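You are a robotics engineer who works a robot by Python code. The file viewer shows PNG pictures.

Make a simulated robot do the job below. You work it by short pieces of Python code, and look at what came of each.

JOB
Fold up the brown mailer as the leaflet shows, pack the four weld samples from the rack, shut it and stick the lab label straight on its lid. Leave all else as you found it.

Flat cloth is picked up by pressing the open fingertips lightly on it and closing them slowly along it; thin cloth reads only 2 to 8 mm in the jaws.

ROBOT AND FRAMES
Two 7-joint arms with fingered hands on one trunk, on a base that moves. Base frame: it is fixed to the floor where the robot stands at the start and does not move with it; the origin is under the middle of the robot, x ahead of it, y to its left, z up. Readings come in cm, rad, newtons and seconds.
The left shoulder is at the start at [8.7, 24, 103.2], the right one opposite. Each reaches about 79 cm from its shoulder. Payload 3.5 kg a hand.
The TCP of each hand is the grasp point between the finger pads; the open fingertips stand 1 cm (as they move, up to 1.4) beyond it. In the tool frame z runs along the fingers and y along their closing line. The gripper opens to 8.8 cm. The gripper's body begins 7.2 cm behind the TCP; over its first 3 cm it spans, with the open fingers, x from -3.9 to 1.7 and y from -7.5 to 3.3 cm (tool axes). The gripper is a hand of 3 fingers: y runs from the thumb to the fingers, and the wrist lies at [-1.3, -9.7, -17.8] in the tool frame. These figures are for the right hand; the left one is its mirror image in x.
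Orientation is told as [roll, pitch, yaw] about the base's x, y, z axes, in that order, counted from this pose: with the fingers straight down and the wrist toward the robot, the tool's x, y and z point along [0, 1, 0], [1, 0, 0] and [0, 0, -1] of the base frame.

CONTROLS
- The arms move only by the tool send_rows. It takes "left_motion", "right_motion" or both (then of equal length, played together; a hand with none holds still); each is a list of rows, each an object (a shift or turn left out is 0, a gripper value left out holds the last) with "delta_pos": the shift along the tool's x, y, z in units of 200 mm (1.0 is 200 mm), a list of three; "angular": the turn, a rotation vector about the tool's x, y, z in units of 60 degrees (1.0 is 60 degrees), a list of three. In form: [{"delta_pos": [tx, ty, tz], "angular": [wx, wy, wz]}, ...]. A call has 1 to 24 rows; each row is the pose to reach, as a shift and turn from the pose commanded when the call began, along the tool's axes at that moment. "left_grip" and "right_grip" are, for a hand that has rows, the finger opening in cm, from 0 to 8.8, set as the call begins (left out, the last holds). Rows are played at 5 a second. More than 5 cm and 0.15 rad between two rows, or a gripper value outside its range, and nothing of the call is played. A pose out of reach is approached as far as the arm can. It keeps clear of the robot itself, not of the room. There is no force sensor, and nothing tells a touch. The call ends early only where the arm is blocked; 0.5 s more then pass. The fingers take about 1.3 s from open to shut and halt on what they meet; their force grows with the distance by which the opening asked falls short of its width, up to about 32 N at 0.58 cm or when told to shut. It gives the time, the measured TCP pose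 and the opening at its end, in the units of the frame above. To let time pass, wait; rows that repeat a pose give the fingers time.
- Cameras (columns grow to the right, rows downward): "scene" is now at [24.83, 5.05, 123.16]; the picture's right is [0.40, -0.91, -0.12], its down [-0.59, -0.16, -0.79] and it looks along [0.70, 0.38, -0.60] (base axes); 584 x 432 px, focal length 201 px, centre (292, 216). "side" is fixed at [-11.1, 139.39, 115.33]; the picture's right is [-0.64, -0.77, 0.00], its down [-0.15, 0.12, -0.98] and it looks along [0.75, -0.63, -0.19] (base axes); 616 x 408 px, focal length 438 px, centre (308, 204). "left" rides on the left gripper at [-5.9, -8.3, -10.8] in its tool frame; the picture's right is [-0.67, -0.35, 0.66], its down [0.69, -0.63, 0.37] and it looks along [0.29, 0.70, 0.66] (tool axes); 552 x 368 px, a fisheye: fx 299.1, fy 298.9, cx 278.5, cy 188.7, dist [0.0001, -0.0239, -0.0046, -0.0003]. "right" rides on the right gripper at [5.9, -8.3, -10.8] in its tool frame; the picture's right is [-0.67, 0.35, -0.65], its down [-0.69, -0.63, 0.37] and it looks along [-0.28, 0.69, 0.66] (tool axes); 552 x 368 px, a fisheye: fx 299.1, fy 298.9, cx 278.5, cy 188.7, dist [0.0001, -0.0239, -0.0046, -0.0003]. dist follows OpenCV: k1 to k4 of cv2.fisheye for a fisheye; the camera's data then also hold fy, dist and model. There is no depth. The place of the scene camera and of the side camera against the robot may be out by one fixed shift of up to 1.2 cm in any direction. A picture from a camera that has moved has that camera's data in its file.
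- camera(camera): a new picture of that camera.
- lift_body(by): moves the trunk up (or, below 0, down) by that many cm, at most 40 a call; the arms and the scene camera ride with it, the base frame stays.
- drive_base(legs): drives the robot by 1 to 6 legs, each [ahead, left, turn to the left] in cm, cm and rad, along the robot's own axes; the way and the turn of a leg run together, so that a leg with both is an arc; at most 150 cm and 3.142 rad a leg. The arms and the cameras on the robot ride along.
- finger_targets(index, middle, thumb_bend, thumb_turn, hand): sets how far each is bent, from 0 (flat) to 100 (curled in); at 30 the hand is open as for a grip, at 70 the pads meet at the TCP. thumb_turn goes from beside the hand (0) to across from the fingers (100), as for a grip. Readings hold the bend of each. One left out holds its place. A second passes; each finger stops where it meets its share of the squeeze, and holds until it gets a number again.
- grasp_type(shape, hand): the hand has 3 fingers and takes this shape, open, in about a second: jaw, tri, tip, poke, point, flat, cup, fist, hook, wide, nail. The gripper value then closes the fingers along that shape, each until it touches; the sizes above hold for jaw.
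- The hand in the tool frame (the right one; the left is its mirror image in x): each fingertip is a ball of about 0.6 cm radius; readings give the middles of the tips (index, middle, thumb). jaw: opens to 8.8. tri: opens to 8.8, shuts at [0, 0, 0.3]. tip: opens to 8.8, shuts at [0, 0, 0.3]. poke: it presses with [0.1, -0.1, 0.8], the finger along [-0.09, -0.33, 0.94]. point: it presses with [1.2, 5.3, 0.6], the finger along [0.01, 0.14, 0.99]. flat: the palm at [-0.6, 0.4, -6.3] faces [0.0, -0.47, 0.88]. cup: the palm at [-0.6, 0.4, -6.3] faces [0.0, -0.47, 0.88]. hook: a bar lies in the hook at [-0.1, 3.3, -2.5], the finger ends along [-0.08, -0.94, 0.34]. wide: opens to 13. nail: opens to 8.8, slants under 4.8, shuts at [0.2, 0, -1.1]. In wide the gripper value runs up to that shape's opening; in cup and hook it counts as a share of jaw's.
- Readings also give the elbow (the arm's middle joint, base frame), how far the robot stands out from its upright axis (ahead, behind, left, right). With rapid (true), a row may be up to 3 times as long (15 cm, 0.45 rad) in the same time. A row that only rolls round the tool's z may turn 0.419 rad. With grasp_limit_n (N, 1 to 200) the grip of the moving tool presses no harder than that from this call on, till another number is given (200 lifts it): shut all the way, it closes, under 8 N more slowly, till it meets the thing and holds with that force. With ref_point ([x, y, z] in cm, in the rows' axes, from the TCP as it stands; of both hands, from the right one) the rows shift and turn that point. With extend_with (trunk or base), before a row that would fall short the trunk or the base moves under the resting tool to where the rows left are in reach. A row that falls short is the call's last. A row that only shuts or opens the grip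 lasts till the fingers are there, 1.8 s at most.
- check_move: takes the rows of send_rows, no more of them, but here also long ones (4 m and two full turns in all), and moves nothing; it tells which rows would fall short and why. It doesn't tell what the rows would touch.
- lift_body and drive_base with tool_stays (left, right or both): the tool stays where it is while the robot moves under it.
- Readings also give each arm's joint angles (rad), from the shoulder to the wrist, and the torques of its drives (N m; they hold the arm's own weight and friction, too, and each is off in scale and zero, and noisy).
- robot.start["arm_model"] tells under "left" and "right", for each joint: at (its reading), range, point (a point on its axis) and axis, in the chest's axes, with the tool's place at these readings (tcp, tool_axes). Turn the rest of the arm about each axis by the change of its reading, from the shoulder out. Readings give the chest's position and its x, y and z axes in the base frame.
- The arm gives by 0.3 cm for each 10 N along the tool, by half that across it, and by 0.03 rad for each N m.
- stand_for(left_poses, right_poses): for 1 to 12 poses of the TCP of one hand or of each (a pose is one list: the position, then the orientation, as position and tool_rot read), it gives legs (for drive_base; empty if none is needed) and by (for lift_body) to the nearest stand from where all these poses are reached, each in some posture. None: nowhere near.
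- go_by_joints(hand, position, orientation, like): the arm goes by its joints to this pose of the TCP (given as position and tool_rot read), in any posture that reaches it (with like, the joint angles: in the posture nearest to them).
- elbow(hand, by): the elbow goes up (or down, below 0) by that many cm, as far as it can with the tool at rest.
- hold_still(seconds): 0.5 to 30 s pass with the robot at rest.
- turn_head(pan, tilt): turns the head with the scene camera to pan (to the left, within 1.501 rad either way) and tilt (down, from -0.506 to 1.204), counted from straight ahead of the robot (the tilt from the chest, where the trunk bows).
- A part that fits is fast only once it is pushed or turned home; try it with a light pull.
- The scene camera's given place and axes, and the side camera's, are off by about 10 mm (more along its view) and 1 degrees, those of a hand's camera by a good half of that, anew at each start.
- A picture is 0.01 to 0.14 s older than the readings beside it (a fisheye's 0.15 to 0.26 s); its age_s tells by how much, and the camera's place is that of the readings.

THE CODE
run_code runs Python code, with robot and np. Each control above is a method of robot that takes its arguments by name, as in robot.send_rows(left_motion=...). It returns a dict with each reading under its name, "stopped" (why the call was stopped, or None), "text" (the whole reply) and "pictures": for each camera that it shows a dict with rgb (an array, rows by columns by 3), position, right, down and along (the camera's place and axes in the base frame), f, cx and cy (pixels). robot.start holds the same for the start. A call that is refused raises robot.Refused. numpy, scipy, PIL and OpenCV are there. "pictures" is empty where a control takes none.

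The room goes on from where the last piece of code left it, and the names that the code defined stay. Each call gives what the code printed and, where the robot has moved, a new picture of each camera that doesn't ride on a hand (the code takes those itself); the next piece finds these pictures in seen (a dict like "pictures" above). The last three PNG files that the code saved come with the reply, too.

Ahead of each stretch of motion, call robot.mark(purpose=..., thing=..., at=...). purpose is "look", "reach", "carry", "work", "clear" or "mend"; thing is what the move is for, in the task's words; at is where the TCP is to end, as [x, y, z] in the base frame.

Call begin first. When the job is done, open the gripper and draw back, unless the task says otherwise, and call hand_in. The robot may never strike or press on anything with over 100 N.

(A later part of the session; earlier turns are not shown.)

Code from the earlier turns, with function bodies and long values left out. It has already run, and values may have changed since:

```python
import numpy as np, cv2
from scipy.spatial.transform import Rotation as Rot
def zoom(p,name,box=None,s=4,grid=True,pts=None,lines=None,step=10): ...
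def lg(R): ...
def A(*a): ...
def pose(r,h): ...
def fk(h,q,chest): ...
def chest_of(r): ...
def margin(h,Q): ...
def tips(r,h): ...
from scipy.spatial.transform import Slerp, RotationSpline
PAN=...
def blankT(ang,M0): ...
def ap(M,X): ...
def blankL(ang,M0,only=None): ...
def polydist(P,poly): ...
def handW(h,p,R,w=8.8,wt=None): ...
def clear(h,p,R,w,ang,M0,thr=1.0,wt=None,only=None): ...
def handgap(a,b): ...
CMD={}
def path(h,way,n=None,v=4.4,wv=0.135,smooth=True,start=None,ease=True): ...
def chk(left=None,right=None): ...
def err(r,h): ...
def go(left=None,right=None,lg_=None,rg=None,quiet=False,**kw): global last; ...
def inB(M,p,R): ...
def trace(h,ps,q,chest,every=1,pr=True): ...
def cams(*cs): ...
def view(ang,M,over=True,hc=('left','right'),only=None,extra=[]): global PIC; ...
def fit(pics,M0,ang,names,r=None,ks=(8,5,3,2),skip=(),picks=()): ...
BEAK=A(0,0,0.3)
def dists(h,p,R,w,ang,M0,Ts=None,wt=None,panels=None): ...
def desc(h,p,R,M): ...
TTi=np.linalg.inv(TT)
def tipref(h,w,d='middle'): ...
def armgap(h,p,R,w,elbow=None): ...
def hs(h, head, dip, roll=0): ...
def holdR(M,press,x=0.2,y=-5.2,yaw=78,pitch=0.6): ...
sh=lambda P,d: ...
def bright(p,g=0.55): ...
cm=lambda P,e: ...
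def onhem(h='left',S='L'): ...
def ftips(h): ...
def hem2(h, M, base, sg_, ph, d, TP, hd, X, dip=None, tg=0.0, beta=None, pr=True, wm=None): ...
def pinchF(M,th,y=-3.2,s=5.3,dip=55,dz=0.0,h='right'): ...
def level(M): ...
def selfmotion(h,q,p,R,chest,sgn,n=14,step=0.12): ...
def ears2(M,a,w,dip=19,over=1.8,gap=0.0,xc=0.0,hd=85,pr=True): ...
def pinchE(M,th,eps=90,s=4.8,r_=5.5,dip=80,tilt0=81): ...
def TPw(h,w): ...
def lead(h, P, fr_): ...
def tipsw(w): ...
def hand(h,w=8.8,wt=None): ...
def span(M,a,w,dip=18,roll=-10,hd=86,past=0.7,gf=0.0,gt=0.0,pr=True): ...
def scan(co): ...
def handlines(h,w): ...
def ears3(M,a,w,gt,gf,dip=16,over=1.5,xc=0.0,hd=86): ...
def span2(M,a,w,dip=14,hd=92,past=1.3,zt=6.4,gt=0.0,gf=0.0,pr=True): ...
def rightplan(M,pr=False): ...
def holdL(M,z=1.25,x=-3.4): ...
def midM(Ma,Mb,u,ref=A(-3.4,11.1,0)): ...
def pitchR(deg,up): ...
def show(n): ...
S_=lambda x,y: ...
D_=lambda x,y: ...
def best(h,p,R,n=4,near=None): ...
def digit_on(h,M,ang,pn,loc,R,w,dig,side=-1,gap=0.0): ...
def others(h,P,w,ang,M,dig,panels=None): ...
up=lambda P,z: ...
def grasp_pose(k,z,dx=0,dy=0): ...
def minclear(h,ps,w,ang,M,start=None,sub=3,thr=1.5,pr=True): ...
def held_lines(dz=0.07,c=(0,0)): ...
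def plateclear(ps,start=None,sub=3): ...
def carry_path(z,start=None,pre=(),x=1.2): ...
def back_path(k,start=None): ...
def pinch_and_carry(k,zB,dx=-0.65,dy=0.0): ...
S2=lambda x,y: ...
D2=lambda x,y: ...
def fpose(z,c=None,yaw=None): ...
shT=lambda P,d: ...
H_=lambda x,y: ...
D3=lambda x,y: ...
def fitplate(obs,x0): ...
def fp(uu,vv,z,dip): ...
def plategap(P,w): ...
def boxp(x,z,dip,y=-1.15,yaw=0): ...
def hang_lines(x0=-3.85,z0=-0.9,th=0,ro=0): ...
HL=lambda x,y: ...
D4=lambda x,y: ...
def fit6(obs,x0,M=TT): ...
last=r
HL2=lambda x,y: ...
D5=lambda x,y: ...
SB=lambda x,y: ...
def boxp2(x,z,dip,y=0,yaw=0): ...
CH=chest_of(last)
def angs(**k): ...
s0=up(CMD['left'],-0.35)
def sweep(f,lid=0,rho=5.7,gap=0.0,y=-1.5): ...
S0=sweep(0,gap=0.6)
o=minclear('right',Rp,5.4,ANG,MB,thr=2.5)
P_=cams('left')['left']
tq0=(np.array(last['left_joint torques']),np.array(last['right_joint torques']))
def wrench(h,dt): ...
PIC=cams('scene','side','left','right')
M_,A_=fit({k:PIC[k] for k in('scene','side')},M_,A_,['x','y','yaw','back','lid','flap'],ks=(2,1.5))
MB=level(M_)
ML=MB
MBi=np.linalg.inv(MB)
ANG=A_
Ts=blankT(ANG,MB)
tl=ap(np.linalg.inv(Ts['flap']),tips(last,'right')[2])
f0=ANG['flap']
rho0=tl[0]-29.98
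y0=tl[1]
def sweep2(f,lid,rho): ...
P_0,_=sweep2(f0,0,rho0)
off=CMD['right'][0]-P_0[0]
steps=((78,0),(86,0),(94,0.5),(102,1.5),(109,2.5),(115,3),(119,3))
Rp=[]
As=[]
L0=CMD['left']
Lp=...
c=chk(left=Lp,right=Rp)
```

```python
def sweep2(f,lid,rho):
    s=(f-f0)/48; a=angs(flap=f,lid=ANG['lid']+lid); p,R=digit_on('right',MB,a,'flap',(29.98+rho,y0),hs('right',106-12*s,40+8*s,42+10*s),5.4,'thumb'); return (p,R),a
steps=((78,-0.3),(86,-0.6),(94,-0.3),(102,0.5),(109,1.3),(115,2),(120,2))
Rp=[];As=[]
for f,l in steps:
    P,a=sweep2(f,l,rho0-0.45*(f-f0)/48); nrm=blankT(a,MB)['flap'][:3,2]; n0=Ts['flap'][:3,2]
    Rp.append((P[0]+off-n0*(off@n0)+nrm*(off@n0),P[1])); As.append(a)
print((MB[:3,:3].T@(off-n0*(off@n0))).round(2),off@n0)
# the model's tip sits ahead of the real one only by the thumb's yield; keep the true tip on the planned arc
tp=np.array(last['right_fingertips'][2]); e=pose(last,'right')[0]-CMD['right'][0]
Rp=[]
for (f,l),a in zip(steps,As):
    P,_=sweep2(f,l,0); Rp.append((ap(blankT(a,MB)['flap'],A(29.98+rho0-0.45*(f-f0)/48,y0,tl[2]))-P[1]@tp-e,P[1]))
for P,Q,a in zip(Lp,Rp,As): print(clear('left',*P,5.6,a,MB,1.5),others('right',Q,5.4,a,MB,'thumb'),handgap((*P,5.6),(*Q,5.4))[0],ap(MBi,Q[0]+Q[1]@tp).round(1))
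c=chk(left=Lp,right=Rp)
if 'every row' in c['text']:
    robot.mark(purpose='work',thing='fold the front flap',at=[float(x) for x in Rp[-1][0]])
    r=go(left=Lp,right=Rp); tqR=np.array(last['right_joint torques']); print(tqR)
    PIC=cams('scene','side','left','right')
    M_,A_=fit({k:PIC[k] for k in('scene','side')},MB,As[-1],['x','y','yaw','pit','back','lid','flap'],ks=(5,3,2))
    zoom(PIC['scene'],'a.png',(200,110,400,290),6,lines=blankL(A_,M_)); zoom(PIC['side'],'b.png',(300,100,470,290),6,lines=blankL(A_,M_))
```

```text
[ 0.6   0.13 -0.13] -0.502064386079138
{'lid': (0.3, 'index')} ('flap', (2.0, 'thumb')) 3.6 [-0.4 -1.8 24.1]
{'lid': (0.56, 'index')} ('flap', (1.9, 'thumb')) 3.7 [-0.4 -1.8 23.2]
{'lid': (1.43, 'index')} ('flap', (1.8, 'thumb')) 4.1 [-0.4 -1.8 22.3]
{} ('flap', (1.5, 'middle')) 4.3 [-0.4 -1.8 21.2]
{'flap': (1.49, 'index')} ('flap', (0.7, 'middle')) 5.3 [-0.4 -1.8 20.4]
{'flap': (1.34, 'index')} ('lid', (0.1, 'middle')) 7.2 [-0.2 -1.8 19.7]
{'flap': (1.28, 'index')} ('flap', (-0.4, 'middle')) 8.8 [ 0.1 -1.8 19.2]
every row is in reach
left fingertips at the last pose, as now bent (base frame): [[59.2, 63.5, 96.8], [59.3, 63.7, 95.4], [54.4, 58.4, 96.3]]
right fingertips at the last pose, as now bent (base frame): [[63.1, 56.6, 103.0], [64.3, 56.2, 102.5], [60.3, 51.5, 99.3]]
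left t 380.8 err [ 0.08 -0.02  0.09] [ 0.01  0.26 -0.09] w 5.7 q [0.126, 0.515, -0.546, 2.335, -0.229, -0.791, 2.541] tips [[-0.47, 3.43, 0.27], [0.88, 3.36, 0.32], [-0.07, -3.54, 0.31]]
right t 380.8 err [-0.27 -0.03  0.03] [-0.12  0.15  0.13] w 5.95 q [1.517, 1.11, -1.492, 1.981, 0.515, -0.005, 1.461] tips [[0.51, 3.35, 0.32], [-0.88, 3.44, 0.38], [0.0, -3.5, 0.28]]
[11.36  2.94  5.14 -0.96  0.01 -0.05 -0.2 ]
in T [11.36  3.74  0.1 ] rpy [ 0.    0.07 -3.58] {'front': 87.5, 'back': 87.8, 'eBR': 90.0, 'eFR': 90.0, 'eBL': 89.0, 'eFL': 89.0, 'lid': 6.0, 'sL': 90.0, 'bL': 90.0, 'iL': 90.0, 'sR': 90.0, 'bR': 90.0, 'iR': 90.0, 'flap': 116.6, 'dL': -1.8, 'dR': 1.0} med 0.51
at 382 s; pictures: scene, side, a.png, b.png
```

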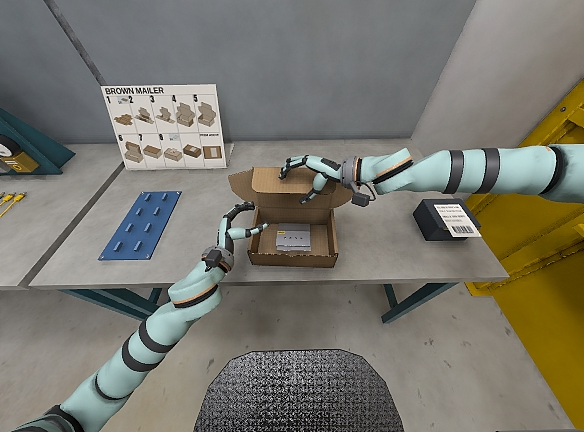

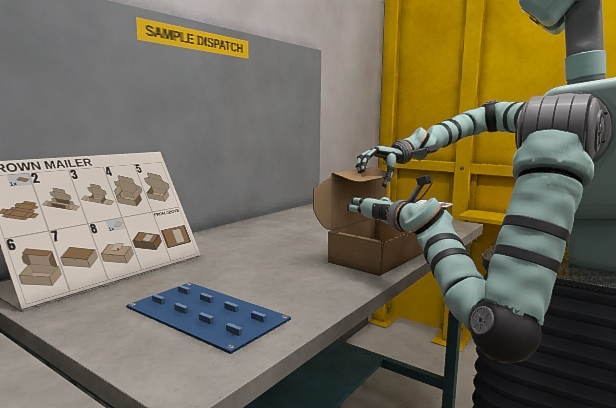

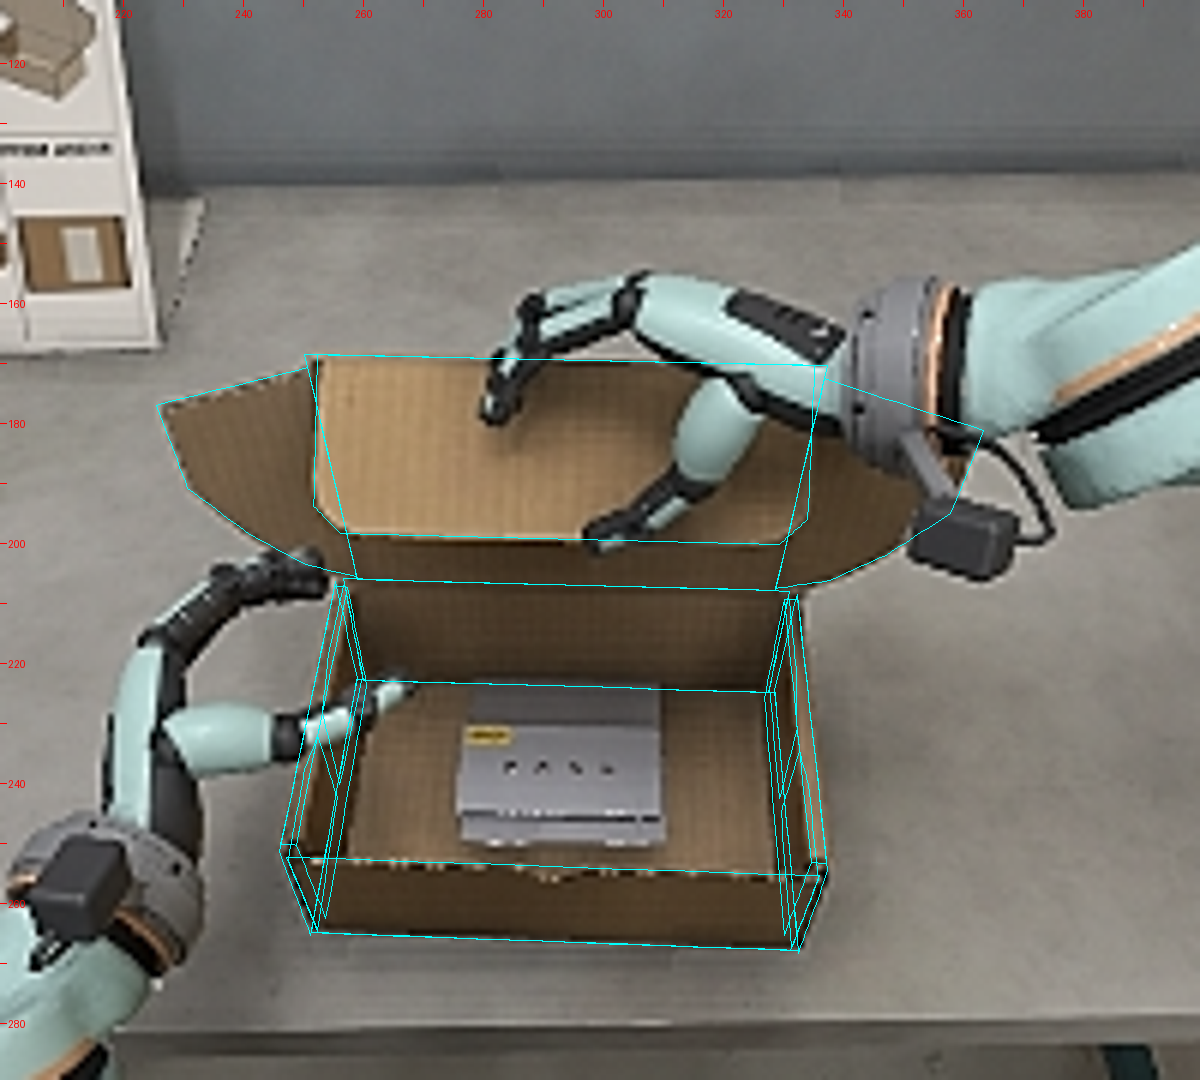

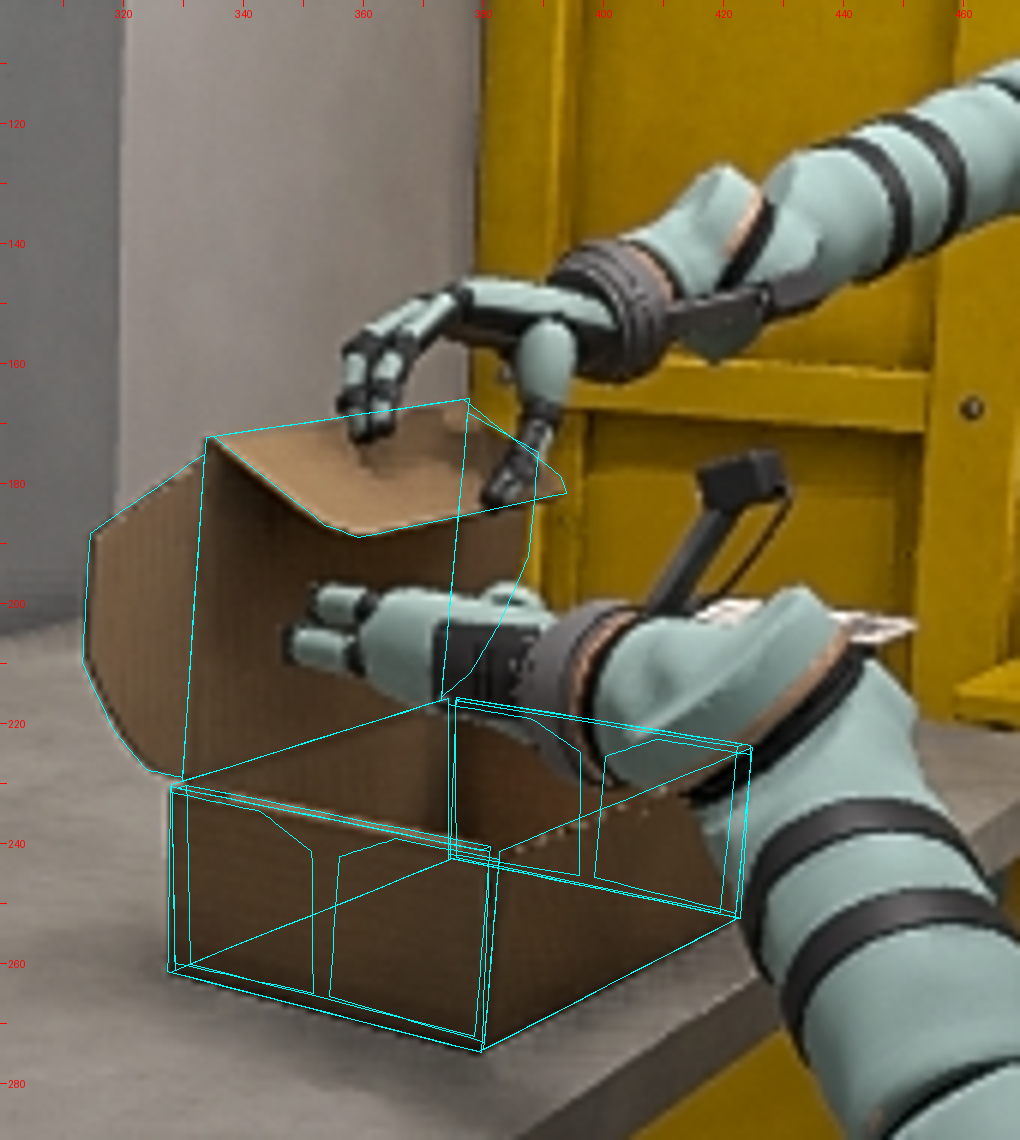

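```python
MB=level(M_); ML=MB; MBi=np.linalg.inv(MB); ANG=A_
SG={'left':1,'right':-1}; DN={'left':'dL','right':'dR'}
def fork(h,a,head,dip,w,rho=10.0,uu=5.6,gap=0.0,M=None,roll=0):
    M=MB if M is None else M; s=SG[h]; T_=blankT(a,M)[DN[h]]; R=M[:3,:3]@hs(h,-s*head,dip,roll)
    ref=(tipref(h,w,'index')+tipref(h,w,'middle'))/2; p0=ap(T_,A(15.43+rho,s*(10.35+uu),0))-R@ref; n=-T_[:3,2]
    lo,hi=0.0,5.0
    for i in range(14):
        m=(lo+hi)/2; C,r_,N=handW(h,p0+n*m,R,w); k=((N=='index')|(N=='middle')); L=ap(np.linalg.inv(T_),C[k]); d=polydist(L,PAN[DN[h]][3])-r_[k]
        if d.min()>gap: hi=m
        else: lo=m
    return p0+n*hi,R
def digits(h,P,w,a,M=None):
    D,C,r_,N=dists(h,*P,w,a,MB if M is None else M); out={nm:round(float(D[DN[h]][N==nm].min()),2) for nm in ('index','middle','thumb','palm')}
    k=min((k for k in D if k!=DN[h]),key=lambda k:D[k].min()); out[k]=(round(float(D[k].min()),1),str(N[D[k].argmin()])); return out
base=angs(flap=66,lid=4,dL=0,dR=0)
for w,h0,dip in ((2.5,45,30),(2.5,50,30),(3,45,30),(3,45,20)):
    print(w,h0,dip)
    for dl in (0,20,45,65,85):
        a=dict(base,dL=dl,dR=dl); P=fork('right',a,h0+(30-h0)*dl/85,dip,w); Pl=fork('left',a,h0+(30-h0)*dl/85,dip,w)
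        print('  ',dl,ap(MBi,P[0]).round(1),digits('right',P,w,a),handgap((*Pl,w),(*P,w))[0])
def pinchD(h,a,head,dip,rho=10.2,uu=5.5,M=None,roll=0):
    M=MB if M is None else M; s=SG[h]; T_=blankT(a,M)[DN[h]]; R=M[:3,:3]@hs(h,-s*head,dip,roll); return ap(T_,A(15.43+rho,s*(10.35+uu),0))-R@BEAK,R
qL=np.array(last['left_joint angles']); qR=np.array(last['right_joint angles'])
for lid,dip in ((5,30),(25,20),(42,12),(50,10)):
    a=dict(base,dL=92,dR=92,lid=lid); P=pinchD('right',a,32,dip); Pl=pinchD('left',a,32,dip); print(lid,ap(MBi,P[0]).round(1),digits('right',P,0.2,a),handgap((*Pl,0),(*P,0))[0],desc('right',*P,MB)[2:],desc('left',*Pl,MB)[2:])
```

```text
2.5 45 30
   0 [  7.4 -14.8  18.3] {'index': 0.07, 'middle': 0.0, 'thumb': 0.57, 'palm': 3.91, 'lid': (2.5, 'thumb')} 23.1
   20 [  5.1 -14.7  18.3] {'index': 0.09, 'middle': 0.0, 'thumb': 1.64, 'palm': 4.14, 'lid': (3.7, 'thumb')} 21.6
   45 [  2.8 -13.5  18.2] {'index': 0.1, 'middle': 0.0, 'thumb': 2.29, 'palm': 4.34, 'lid': (4.6, 'index')} 17.5
   65 [  1.5 -11.9  18.2] {'index': 0.0, 'middle': 0.11, 'thumb': 2.3, 'palm': 4.57, 'lid': (4.6, 'index')} 13.1
   85 [  0.9 -10.2  18.1] {'index': 0.0, 'middle': 0.31, 'thumb': 1.9, 'palm': 4.95, 'lid': (4.6, 'index')} 8.3
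2.5 50 30
   0 [  7.2 -14.9  18.3] {'index': 0.1, 'middle': 0.0, 'thumb': 0.91, 'palm': 3.98, 'lid': (2.8, 'thumb')} 25.3
   20 [  4.9 -14.7  18.3] {'index': 0.07, 'middle': 0.0, 'thumb': 1.85, 'palm': 4.19, 'lid': (4.0, 'thumb')} 23.2
   45 [  2.7 -13.5  18.2] {'index': 0.07, 'middle': 0.0, 'thumb': 2.32, 'palm': 4.36, 'lid': (4.6, 'index')} 18.5
   65 [  1.5 -12.   18.2] {'index': 0.0, 'middle': 0.12, 'thumb': 2.28, 'palm': 4.59, 'lid': (4.6, 'index')} 13.6
   85 [  0.9 -10.2  18.1] {'index': 0.0, 'middle': 0.31, 'thumb': 1.9, 'palm': 4.95, 'lid': (4.6, 'index')} 8.3
3 45 30
   0 [  7.3 -14.6  18.3] {'index': 0.04, 'middle': 0.0, 'thumb': 0.86, 'palm': 3.87, 'lid': (2.3, 'thumb')} 22.8
   20 [  4.9 -14.5  18.3] {'index': 0.05, 'middle': 0.0, 'thumb': 2.04, 'palm': 4.11, 'lid': (3.8, 'thumb')} 21.2
   45 [  2.6 -13.3  18.2] {'index': 0.1, 'middle': 0.0, 'thumb': 2.78, 'palm': 4.31, 'lid': (4.6, 'index')} 17.1
   65 [  1.4 -11.7  18.2] {'index': 0.0, 'middle': 0.11, 'thumb': 2.78, 'palm': 4.53, 'lid': (4.6, 'index')} 12.7
   85 [ 0.7 -9.9 18.1] {'index': 0.0, 'middle': 0.31, 'thumb': 2.36, 'palm': 4.89, 'lid': (4.6, 'index')} 7.9
3 45 20
   0 [  7.4 -14.6  18.3] {'index': 0.0, 'middle': 0.17, 'thumb': 0.66, 'palm': 3.75, 'lid': (2.2, 'thumb')} 24.7
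   20 [  5.  -14.6  18.2] {'index': 0.0, 'middle': 0.08, 'thumb': 1.98, 'palm': 4.14, 'lid': (3.8, 'thumb')} 23.8
   45 [  2.6 -13.3  18.2] {'index': 0.07, 'middle': 0.0, 'thumb': 2.8, 'palm': 4.39, 'lid': (4.7, 'index')} 19.3
   65 [  1.3 -11.8  18.1] {'index': 0.0, 'middle': 0.08, 'thumb': 2.79, 'palm': 4.62, 'lid': (4.7, 'index')} 14.8
   85 [ 0.7 -9.9 18.1] {'index': 0.0, 'middle': 0.22, 'thumb': 2.39, 'palm': 5.0, 'lid': (4.7, 'index')} 9.6
5 [  1.5 -10.3  18.1] {'index': -0.24, 'middle': 0.14, 'thumb': -0.16, 'palm': 5.25, 'lid': (4.2, 'index')} 9.3 ('wr', array([-6., -6., 26.])) ('wr', array([-5., 15., 26.]))
25 [ -1.5 -10.3  15.4] {'index': -0.2, 'middle': 0.08, 'thumb': -0.22, 'palm': 5.4, 'flap': (3.6, 'thumb')} 11.2 ('wr', array([-11.,  -6.,  20.])) ('wr', array([-9., 16., 20.]))
42 [ -3.3 -10.3  12.4] {'index': -0.17, 'middle': 0.02, 'thumb': -0.24, 'palm': 5.49, 'flap': (2.8, 'thumb')} 12.6 ('wr', array([-13.,  -6.,  15.])) ('wr', array([-11.,  17.,  15.]))
50 [ -3.8 -10.3  10.8] {'index': -0.16, 'middle': 0.01, 'thumb': -0.23, 'palm': 5.5, 'bR': (1.2, 'middle')} 12.9 ('wr', array([-13.,  -6.,  13.])) ('wr', array([-12.,  17.,  13.]))
at 382 s; pictures: none, as the robot has not moved
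```

```python
def seqC(h,hend=32,h0=45,dip0=30):
    s=SG[h]; P0=fork(h,base,h0,dip0,2.6)
    out=[sh(P0,(-0.5,s*5,0.5)),P0]
    for dl in (45,82): out.append(fork(h,dict(base,dL=dl,dR=dl),h0+(hend-h0)*dl/82,dip0,2.6))
    for lid,dip in ((25,20),(48,12)): out.append(pinchD(h,dict(base,dL=92,dR=92,lid=lid),hend,dip))
    return out
Rrel=[sh(CMD['right'],(-0.3,0,4)),sh(CMD['right'],(0,-6,8))]
for hend in (32,42):
    Ls=seqC('left',hend); Rs=seqC('right',hend)
    Lf=[sh(CMD['left'],(0,3,0)),sh(CMD['left'],(1,7,1))]+Ls; Rf=Rrel+Rs
    c=chk(left=Lf,right=Rf)
    for h,sq,q in (('left',Lf,qL),('right',Rf,qR)):
        ps=[];prev=CMD[h];idx=[]
        for s_ in sq: ps+=path(h,[s_],start=prev,ease=False); prev=s_; idx.append(len(ps)-1)
        qs=trace(h,ps,q,CH,pr=False)
        for i in idx[2:]:
            pp,RR,pts,ax=fk(h,qs[i],CH); print('  ',h,i,qs[i].round(2),'m %.2f'%margin(h,qs[i]),'e %.1f'%np.linalg.norm(pp-ps[i][0]),ap(TTi,pts[3]).round(0),ap(TTi,pts[5]).round(0))
```

```text
every row is in reach
left fingertips at the last pose, as now bent (base frame): [[56.5, 65.9, 91.9], [56.2, 66.0, 90.5], [53.8, 59.5, 91.4]]
right fingertips at the last pose, as now bent (base frame): [[60.6, 40.3, 91.8], [60.5, 40.1, 90.5], [55.9, 45.5, 91.3]]
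   left 5 [ 0.41  0.37 -0.04  2.21  0.65 -1.5   1.94] m 0.30 e 0.0 [-18.  38.   8.] [ 2. 29. 27.]
   left 7 [ 0.44  0.2  -0.12  2.19  0.49 -1.54  1.92] m 0.32 e 0.0 [-17.  32.   7.] [ 2. 24. 26.]
   left 9 [ 0.33  0.05 -0.22  2.35  0.26 -1.67  1.99] m 0.16 e 0.0 [-21.  28.   5.] [-4. 20. 26.]
   left 10 [ 0.29 -0.07 -0.38  2.36 -0.   -1.72  2.08] m 0.15 e 0.0 [-23.  24.   5.] [-6. 16. 26.]
   left 12 [ 0.05  0.02 -0.48  2.38 -0.24 -1.3   2.15] m 0.14 e 0.0 [-30.  27.   4.] [-9. 16. 20.]
   left 14 [-0.18 -0.   -0.48  2.28 -0.55 -0.81  2.22] m 0.23 e 0.0 [-37.  26.   5.] [-12.  17.  14.]
   right 14 [ 0.36  0.31 -0.06  2.33  0.53 -1.63  2.04] m 0.19 e 0.0 [-20. -28.   6.] [ -1. -20.  27.]
   right 16 [ 0.4   0.12 -0.15  2.27  0.34 -1.63  1.99] m 0.24 e 0.0 [-19. -22.   6.] [ -1. -15.  26.]
   right 18 [ 0.28 -0.03 -0.3   2.4   0.07 -1.72  2.05] m 0.12 e 0.0 [-23. -18.   4.] [ -5. -11.  26.]
   right 19 [ 0.25 -0.13 -0.47  2.36 -0.19 -1.77  2.16] m 0.15 e 0.0 [-24. -15.   5.] [-7. -6. 26.]
   right 21 [ 0.02 -0.04 -0.58  2.37 -0.45 -1.38  2.28] m 0.15 e 0.0 [-31. -17.   4.] [-10.  -6.  20.]
   right 23 [-0.21 -0.05 -0.59  2.27 -0.81 -0.92  2.43] m 0.24 e 0.0 [-38. -17.   5.] [-13.  -6.  14.]
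every row is in reach
left fingertips at the last pose, as now bent (base frame): [[57.0, 65.6, 91.9], [56.8, 65.8, 90.5], [53.3, 59.8, 91.4]]
right fingertips at the last pose, as now bent (base frame): [[61.0, 40.8, 91.8], [60.9, 40.5, 90.5], [55.4, 45.0, 91.3]]
   left 5 [ 0.41  0.37 -0.04  2.21  0.65 -1.5   1.94] m 0.30 e 0.0 [-18.  38.   8.] [ 2. 29. 27.]
   left 7 [ 0.44  0.2  -0.12  2.19  0.49 -1.54  1.92] m 0.32 e 0.0 [-17.  32.   7.] [ 2. 24. 26.]
   left 9 [ 0.33  0.11 -0.17  2.36  0.41 -1.63  1.93] m 0.15 e 0.0 [-21.  30.   5.] [-3. 22. 26.]
   left 10 [ 0.29  0.03 -0.29  2.41  0.27 -1.67  1.97] m 0.11 e 0.0 [-23.  27.   5.] [-5. 19. 26.]
   left 12 [ 0.06  0.09 -0.37  2.4   0.04 -1.22  1.97] m 0.11 e 0.0 [-30.  30.   4.] [-8. 20. 20.]
   left 14 [-0.16  0.09 -0.39  2.31 -0.18 -0.73  1.95] m 0.20 e 0.0 [-36.  29.   5.] [-11.  20.  14.]
   right 14 [ 0.36  0.31 -0.06  2.33  0.53 -1.63  2.04] m 0.19 e 0.0 [-20. -28.   6.] [ -1. -20.  27.]
   right 16 [ 0.4   0.12 -0.15  2.27  0.34 -1.63  1.99] m 0.24 e 0.0 [-19. -22.   6.] [ -1. -15.  26.]
   right 18 [ 0.28  0.03 -0.25  2.42  0.22 -1.7   1.99] m 0.09 e 0.0 [-23. -20.   4.] [ -5. -13.  26.]
   right 19 [ 0.24 -0.04 -0.38  2.43  0.06 -1.72  2.04] m 0.08 e 0.0 [-24. -17.   4.] [-7. -9. 26.]
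   right 21 [ 0.02  0.04 -0.48  2.42 -0.19 -1.28  2.1 ] m 0.09 e 0.0 [-31. -20.   4.] [-10. -10.  20.]
   right 23 [-0.22  0.02 -0.49  2.32 -0.5  -0.78  2.16] m 0.19 e 0.0 [-38. -20.   5.] [-13. -10.  14.]
at 382 s; pictures: scene, side
```

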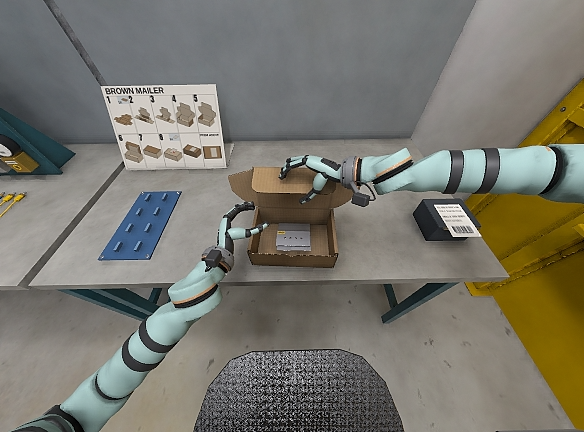

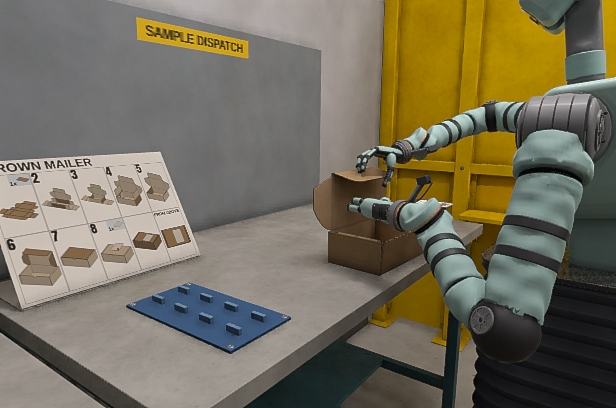

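```python
W_=2.7; DIP=24
base=angs(flap=66,lid=2.5,dL=-1,dR=0.5)
SO={h:sh(fork(h,base,47,DIP,W_),(0.2,SG[h]*4.6,0)) for h in SG}
Rc=CMD['right']; sl=Slerp([0,1],Rot.from_matrix([Rc[1],SO['right'][1]]))
Rp=[sh(Rc,(-0.5,0,1.5)),sh(Rc,(-0.7,-0.3,4))]
Rp+=path('right',[(sh(Rc,(-0.5,-5,7))[0],sl(0.12).as_matrix()),(ap(MB,A(4,-14,26.5)),sl(0.42).as_matrix()),(ap(MB,A(6.5,-20,22)),sl(0.8).as_matrix()),SO['right']],start=Rp[-1])
Lc=CMD['left']; sl=Slerp([0,1],Rot.from_matrix([Lc[1],SO['left'][1]]))
Lp=path('left',[(ap(MB,A(-0.5,16,17)),sl(0.4).as_matrix()),(ap(MB,A(3.5,20,18)),sl(0.8).as_matrix()),SO['left']],n=len(Rp))
print(len(Rp)); o1=minclear('left',Lp,W_,base,MB,thr=2.5); o2=minclear('right',Rp[2:],W_,base,MB,thr=2.5,start=Rp[1])
print([round(armgap('right',*P,W_),1) for P in Rp[::3]])
c=chk(left=Lp,right=Rp)
if 'every row' in c['text'] and all(v_[0]>0.4 for v_ in o1.values()) and all(v_[0]>0.4 for k,v_ in o2.items() if k!='flap'):
    robot.mark(purpose='reach',thing='dust flaps of the mailer',at=[float(x) for x in SO['right'][0]])
    r=go(left=Lp,right=Rp,lg_=W_,rg=W_,grasp_limit_n=200)
    PIC=cams('scene','side','left','right')
    M_,A_=fit({k:PIC[k] for k in('scene','side')},MB,base,['x','y','yaw','back','lid','flap','dL','dR'],ks=(5,3,2))
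    M_,A_=fit(PIC,M_,A_,['x','y','yaw','back','lid','flap','dL','dR'],ks=(2,1.5))
    view(A_,M_,hc=('left','right'))
```

```text
15
left 2.7 {'dL': (0.6, 'thumb', 14)}
right 2.7 {'flap': (0.05, 'thumb', 0), 'dR': (0.63, 'thumb', 12)}
[np.float64(24.3), np.float64(25.9), np.float64(23.1), np.float64(20.1), np.float64(18.1)]
every row is in reach
left fingertips at the last pose, as now bent (base frame): [[67.2, 76.2, 98.9], [66.7, 76.5, 97.6], [62.8, 70.8, 98.4]]
right fingertips at the last pose, as now bent (base frame): [[73.9, 34.1, 98.8], [73.7, 33.6, 97.6], [67.9, 37.8, 98.3]]
left t 385.1 err [ 0.16 -0.02  0.09] [-0.21 -0.28 -0.09] w 2.43 q [0.517, 0.935, -0.443, 2.169, 0.478, -1.112, 2.515] tips [[-0.56, 1.96, 0.28], [0.83, 1.93, 0.34], [-0.01, -1.9, 0.32]]
right t 385.1 err [-0.27  0.12  0.01] [ 0.11  0.06 -0.1 ] w 5.55 q [0.419, 0.874, -0.393, 2.304, 0.428, -1.346, 2.627] tips [[0.51, 3.35, 0.32], [-1.01, 3.33, 0.34], [0.09, -3.44, 0.36]]
in T [11.35  3.65  0.1 ] rpy [ 0.    0.   -3.58] {'front': 87.5, 'back': 87.3, 'eBR': 90.0, 'eFR': 90.0, 'eBL': 89.0, 'eFL': 89.0, 'lid': 2.9, 'sL': 90.0, 'bL': 90.0, 'iL': 90.0, 'sR': 90.0, 'bR': 90.0, 'iR': 90.0, 'flap': 61.3, 'dL': -0.3, 'dR': 0.7} med 0.5
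in T [11.35  3.63  0.1 ] rpy [ 0.    0.   -3.67] {'front': 87.5, 'back': 87.7, 'eBR': 90.0, 'eFR': 90.0, 'eBL': 89.0, 'eFL': 89.0, 'lid': 2.4, 'sL': 90.0, 'bL': 90.0, 'iL': 90.0, 'sR': 90.0, 'bR': 90.0, 'iR': 90.0, 'flap': 61.6, 'dL': -0.0, 'dR': -0.1} med 0.42
at 388 s; pictures: scene, side, a.png, b.png, c.png
```

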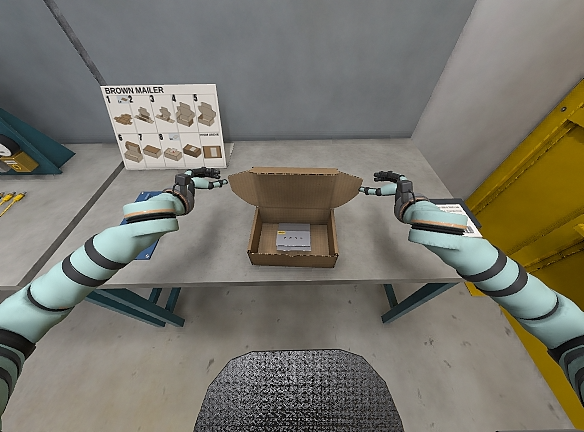

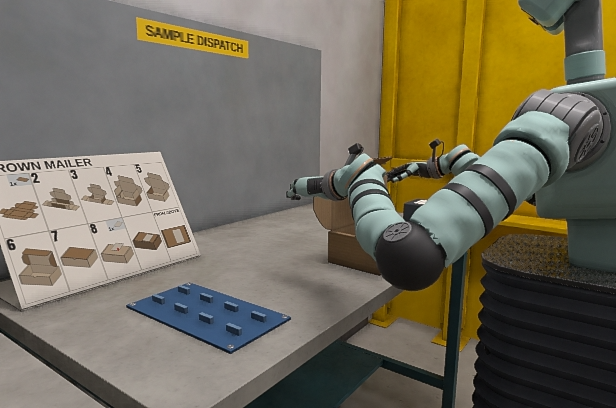

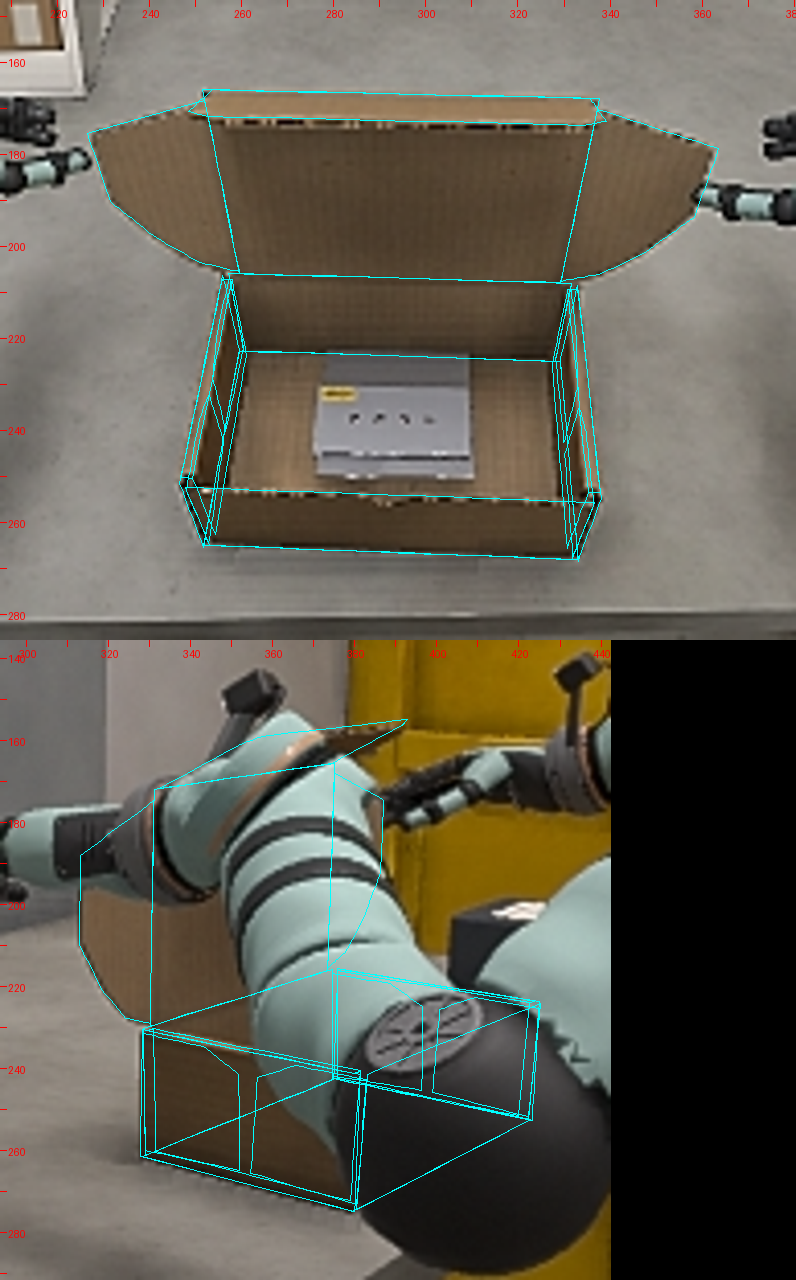

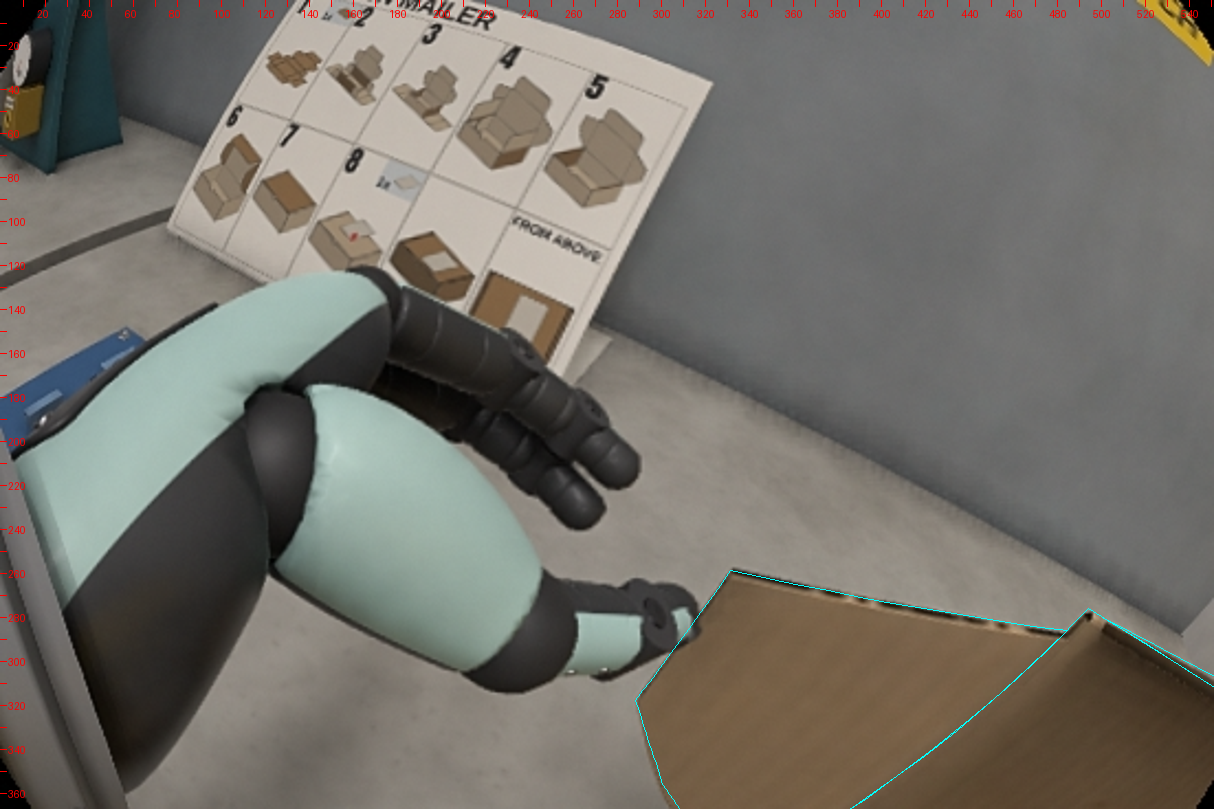

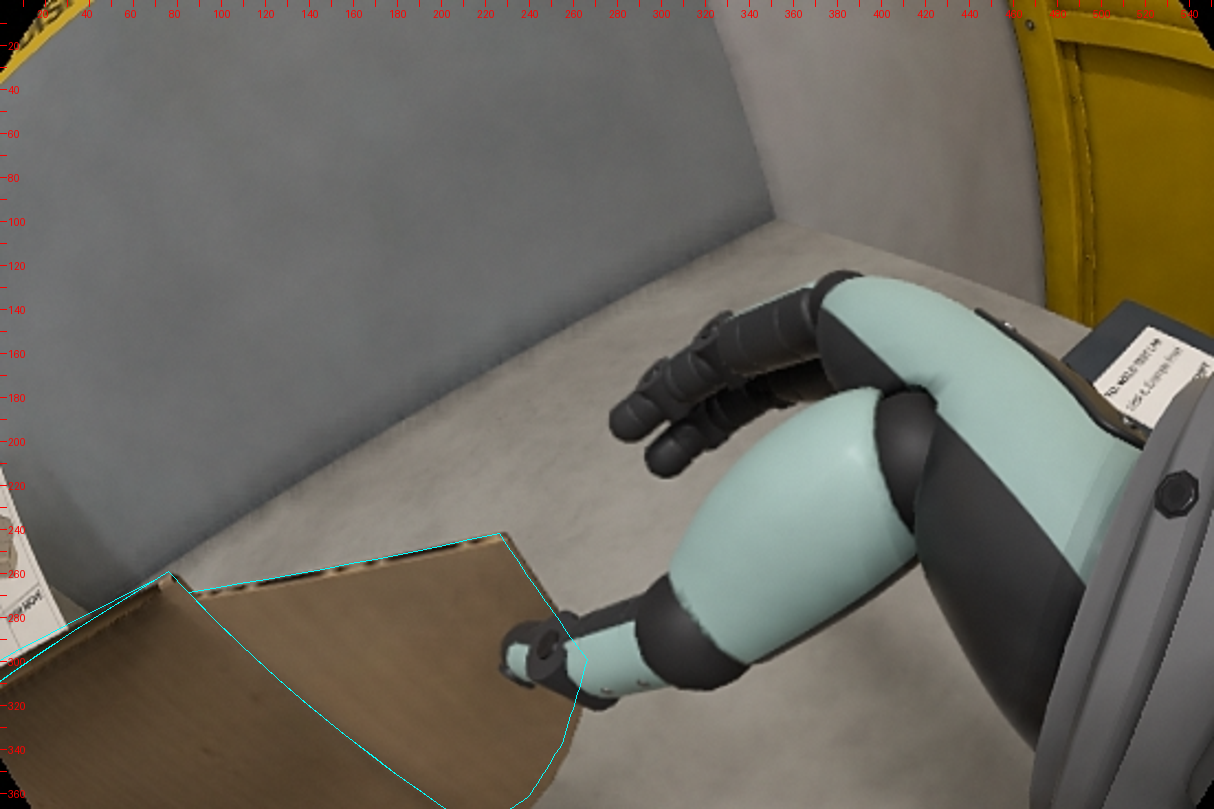

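```python
MB=level(M_); ML=MB; MBi=np.linalg.inv(MB); ANG=A_
print(ftips('right'),ftips('left')); P_=robot.camera(camera='right'); print({k:v for k,v in P_.items() if 'right' in k and k!='pictures'})
```

```text
[[ 0.45  3.11  0.12]
 [-1.05  3.21  0.21]
 [-0.08 -3.58  0.16]] [[-0.62  2.07  0.26]
 [ 0.75  1.99  0.39]
 [-0.09 -1.83  0.3 ]]
{}
at 391 s; pictures: scene, side
```

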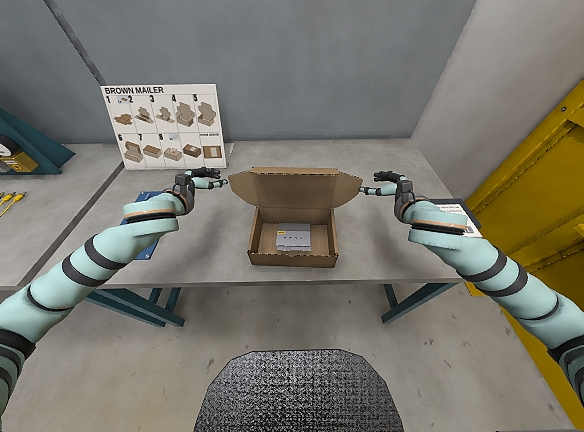

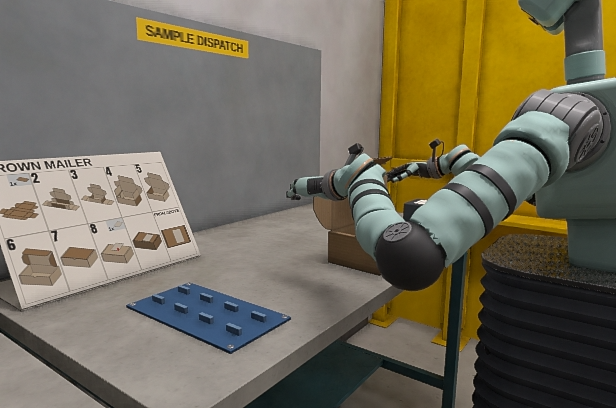

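```python
W_=2.55; EE={'left':A(0.14,0.0,0.07),'right':A(-0.24,0.08,0.0)}
F0={h:cm(fork(h,ANG,47,DIP,W_,gap=0.05),EE[h]) for h in SG}
print({h:digits(h,fork(h,ANG,47,DIP,W_,gap=0.05),W_,ANG) for h in SG})
def lin(h,P,fr): 
    sl=Slerp([0,1],Rot.from_matrix([CMD[h][1],P[1]])); return [(CMD[h][0]+(P[0]-CMD[h][0])*u_,sl(u_).as_matrix()) for u_ in fr]
fr=(0.08,0.3,0.6,0.85,1.0)
robot.mark(purpose='reach',thing='dust flaps of the mailer',at=[float(x) for x in F0['right'][0]])
r=go(left=lin('left',F0['left'],fr),right=lin('right',F0['right'],fr),rg=2.35)
PIC=cams('scene','left','right'); print(ftips('right'))
zoom(PIC['scene'],'a.png',(190,140,400,290),6,lines=blankL(ANG,MB)); zoom(PIC['left'],'b.png',None,2,lines=blankL(ANG,MB)); zoom(PIC['right'],'c.png',None,2,lines=blankL(ANG,MB))
```

```text
{'left': {'index': 0.05, 'middle': 0.18, 'thumb': 0.58, 'palm': 3.84, 'lid': (2.5, 'thumb')}, 'right': {'index': 0.05, 'middle': 0.18, 'thumb': 0.57, 'palm': 3.84, 'lid': (2.5, 'thumb')}}
left t 392.8 err [ 0.15 -0.11  0.16] [-0.08 -0.3   0.16] w 2.43 q [0.578, 0.799, -0.52, 2.19, 0.426, -1.271, 2.564] tips [[-0.56, 1.96, 0.28], [0.83, 1.93, 0.34], [-0.01, -1.9, 0.32]]
right t 392.8 err [-0.2   0.02 -0.03] [ 0.08  0.01 -0.01] w 2.19 q [0.48, 0.684, -0.443, 2.279, 0.379, -1.473, 2.581] tips [[0.56, 1.66, 0.31], [-1.03, 1.76, 0.31], [0.0, -1.81, 0.3]]
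[[ 0.46  1.47  0.14]
 [-1.06  1.49  0.17]
 [-0.05 -2.02  0.22]]
at 393 s; pictures: scene, side, a.png, b.png, c.png
```

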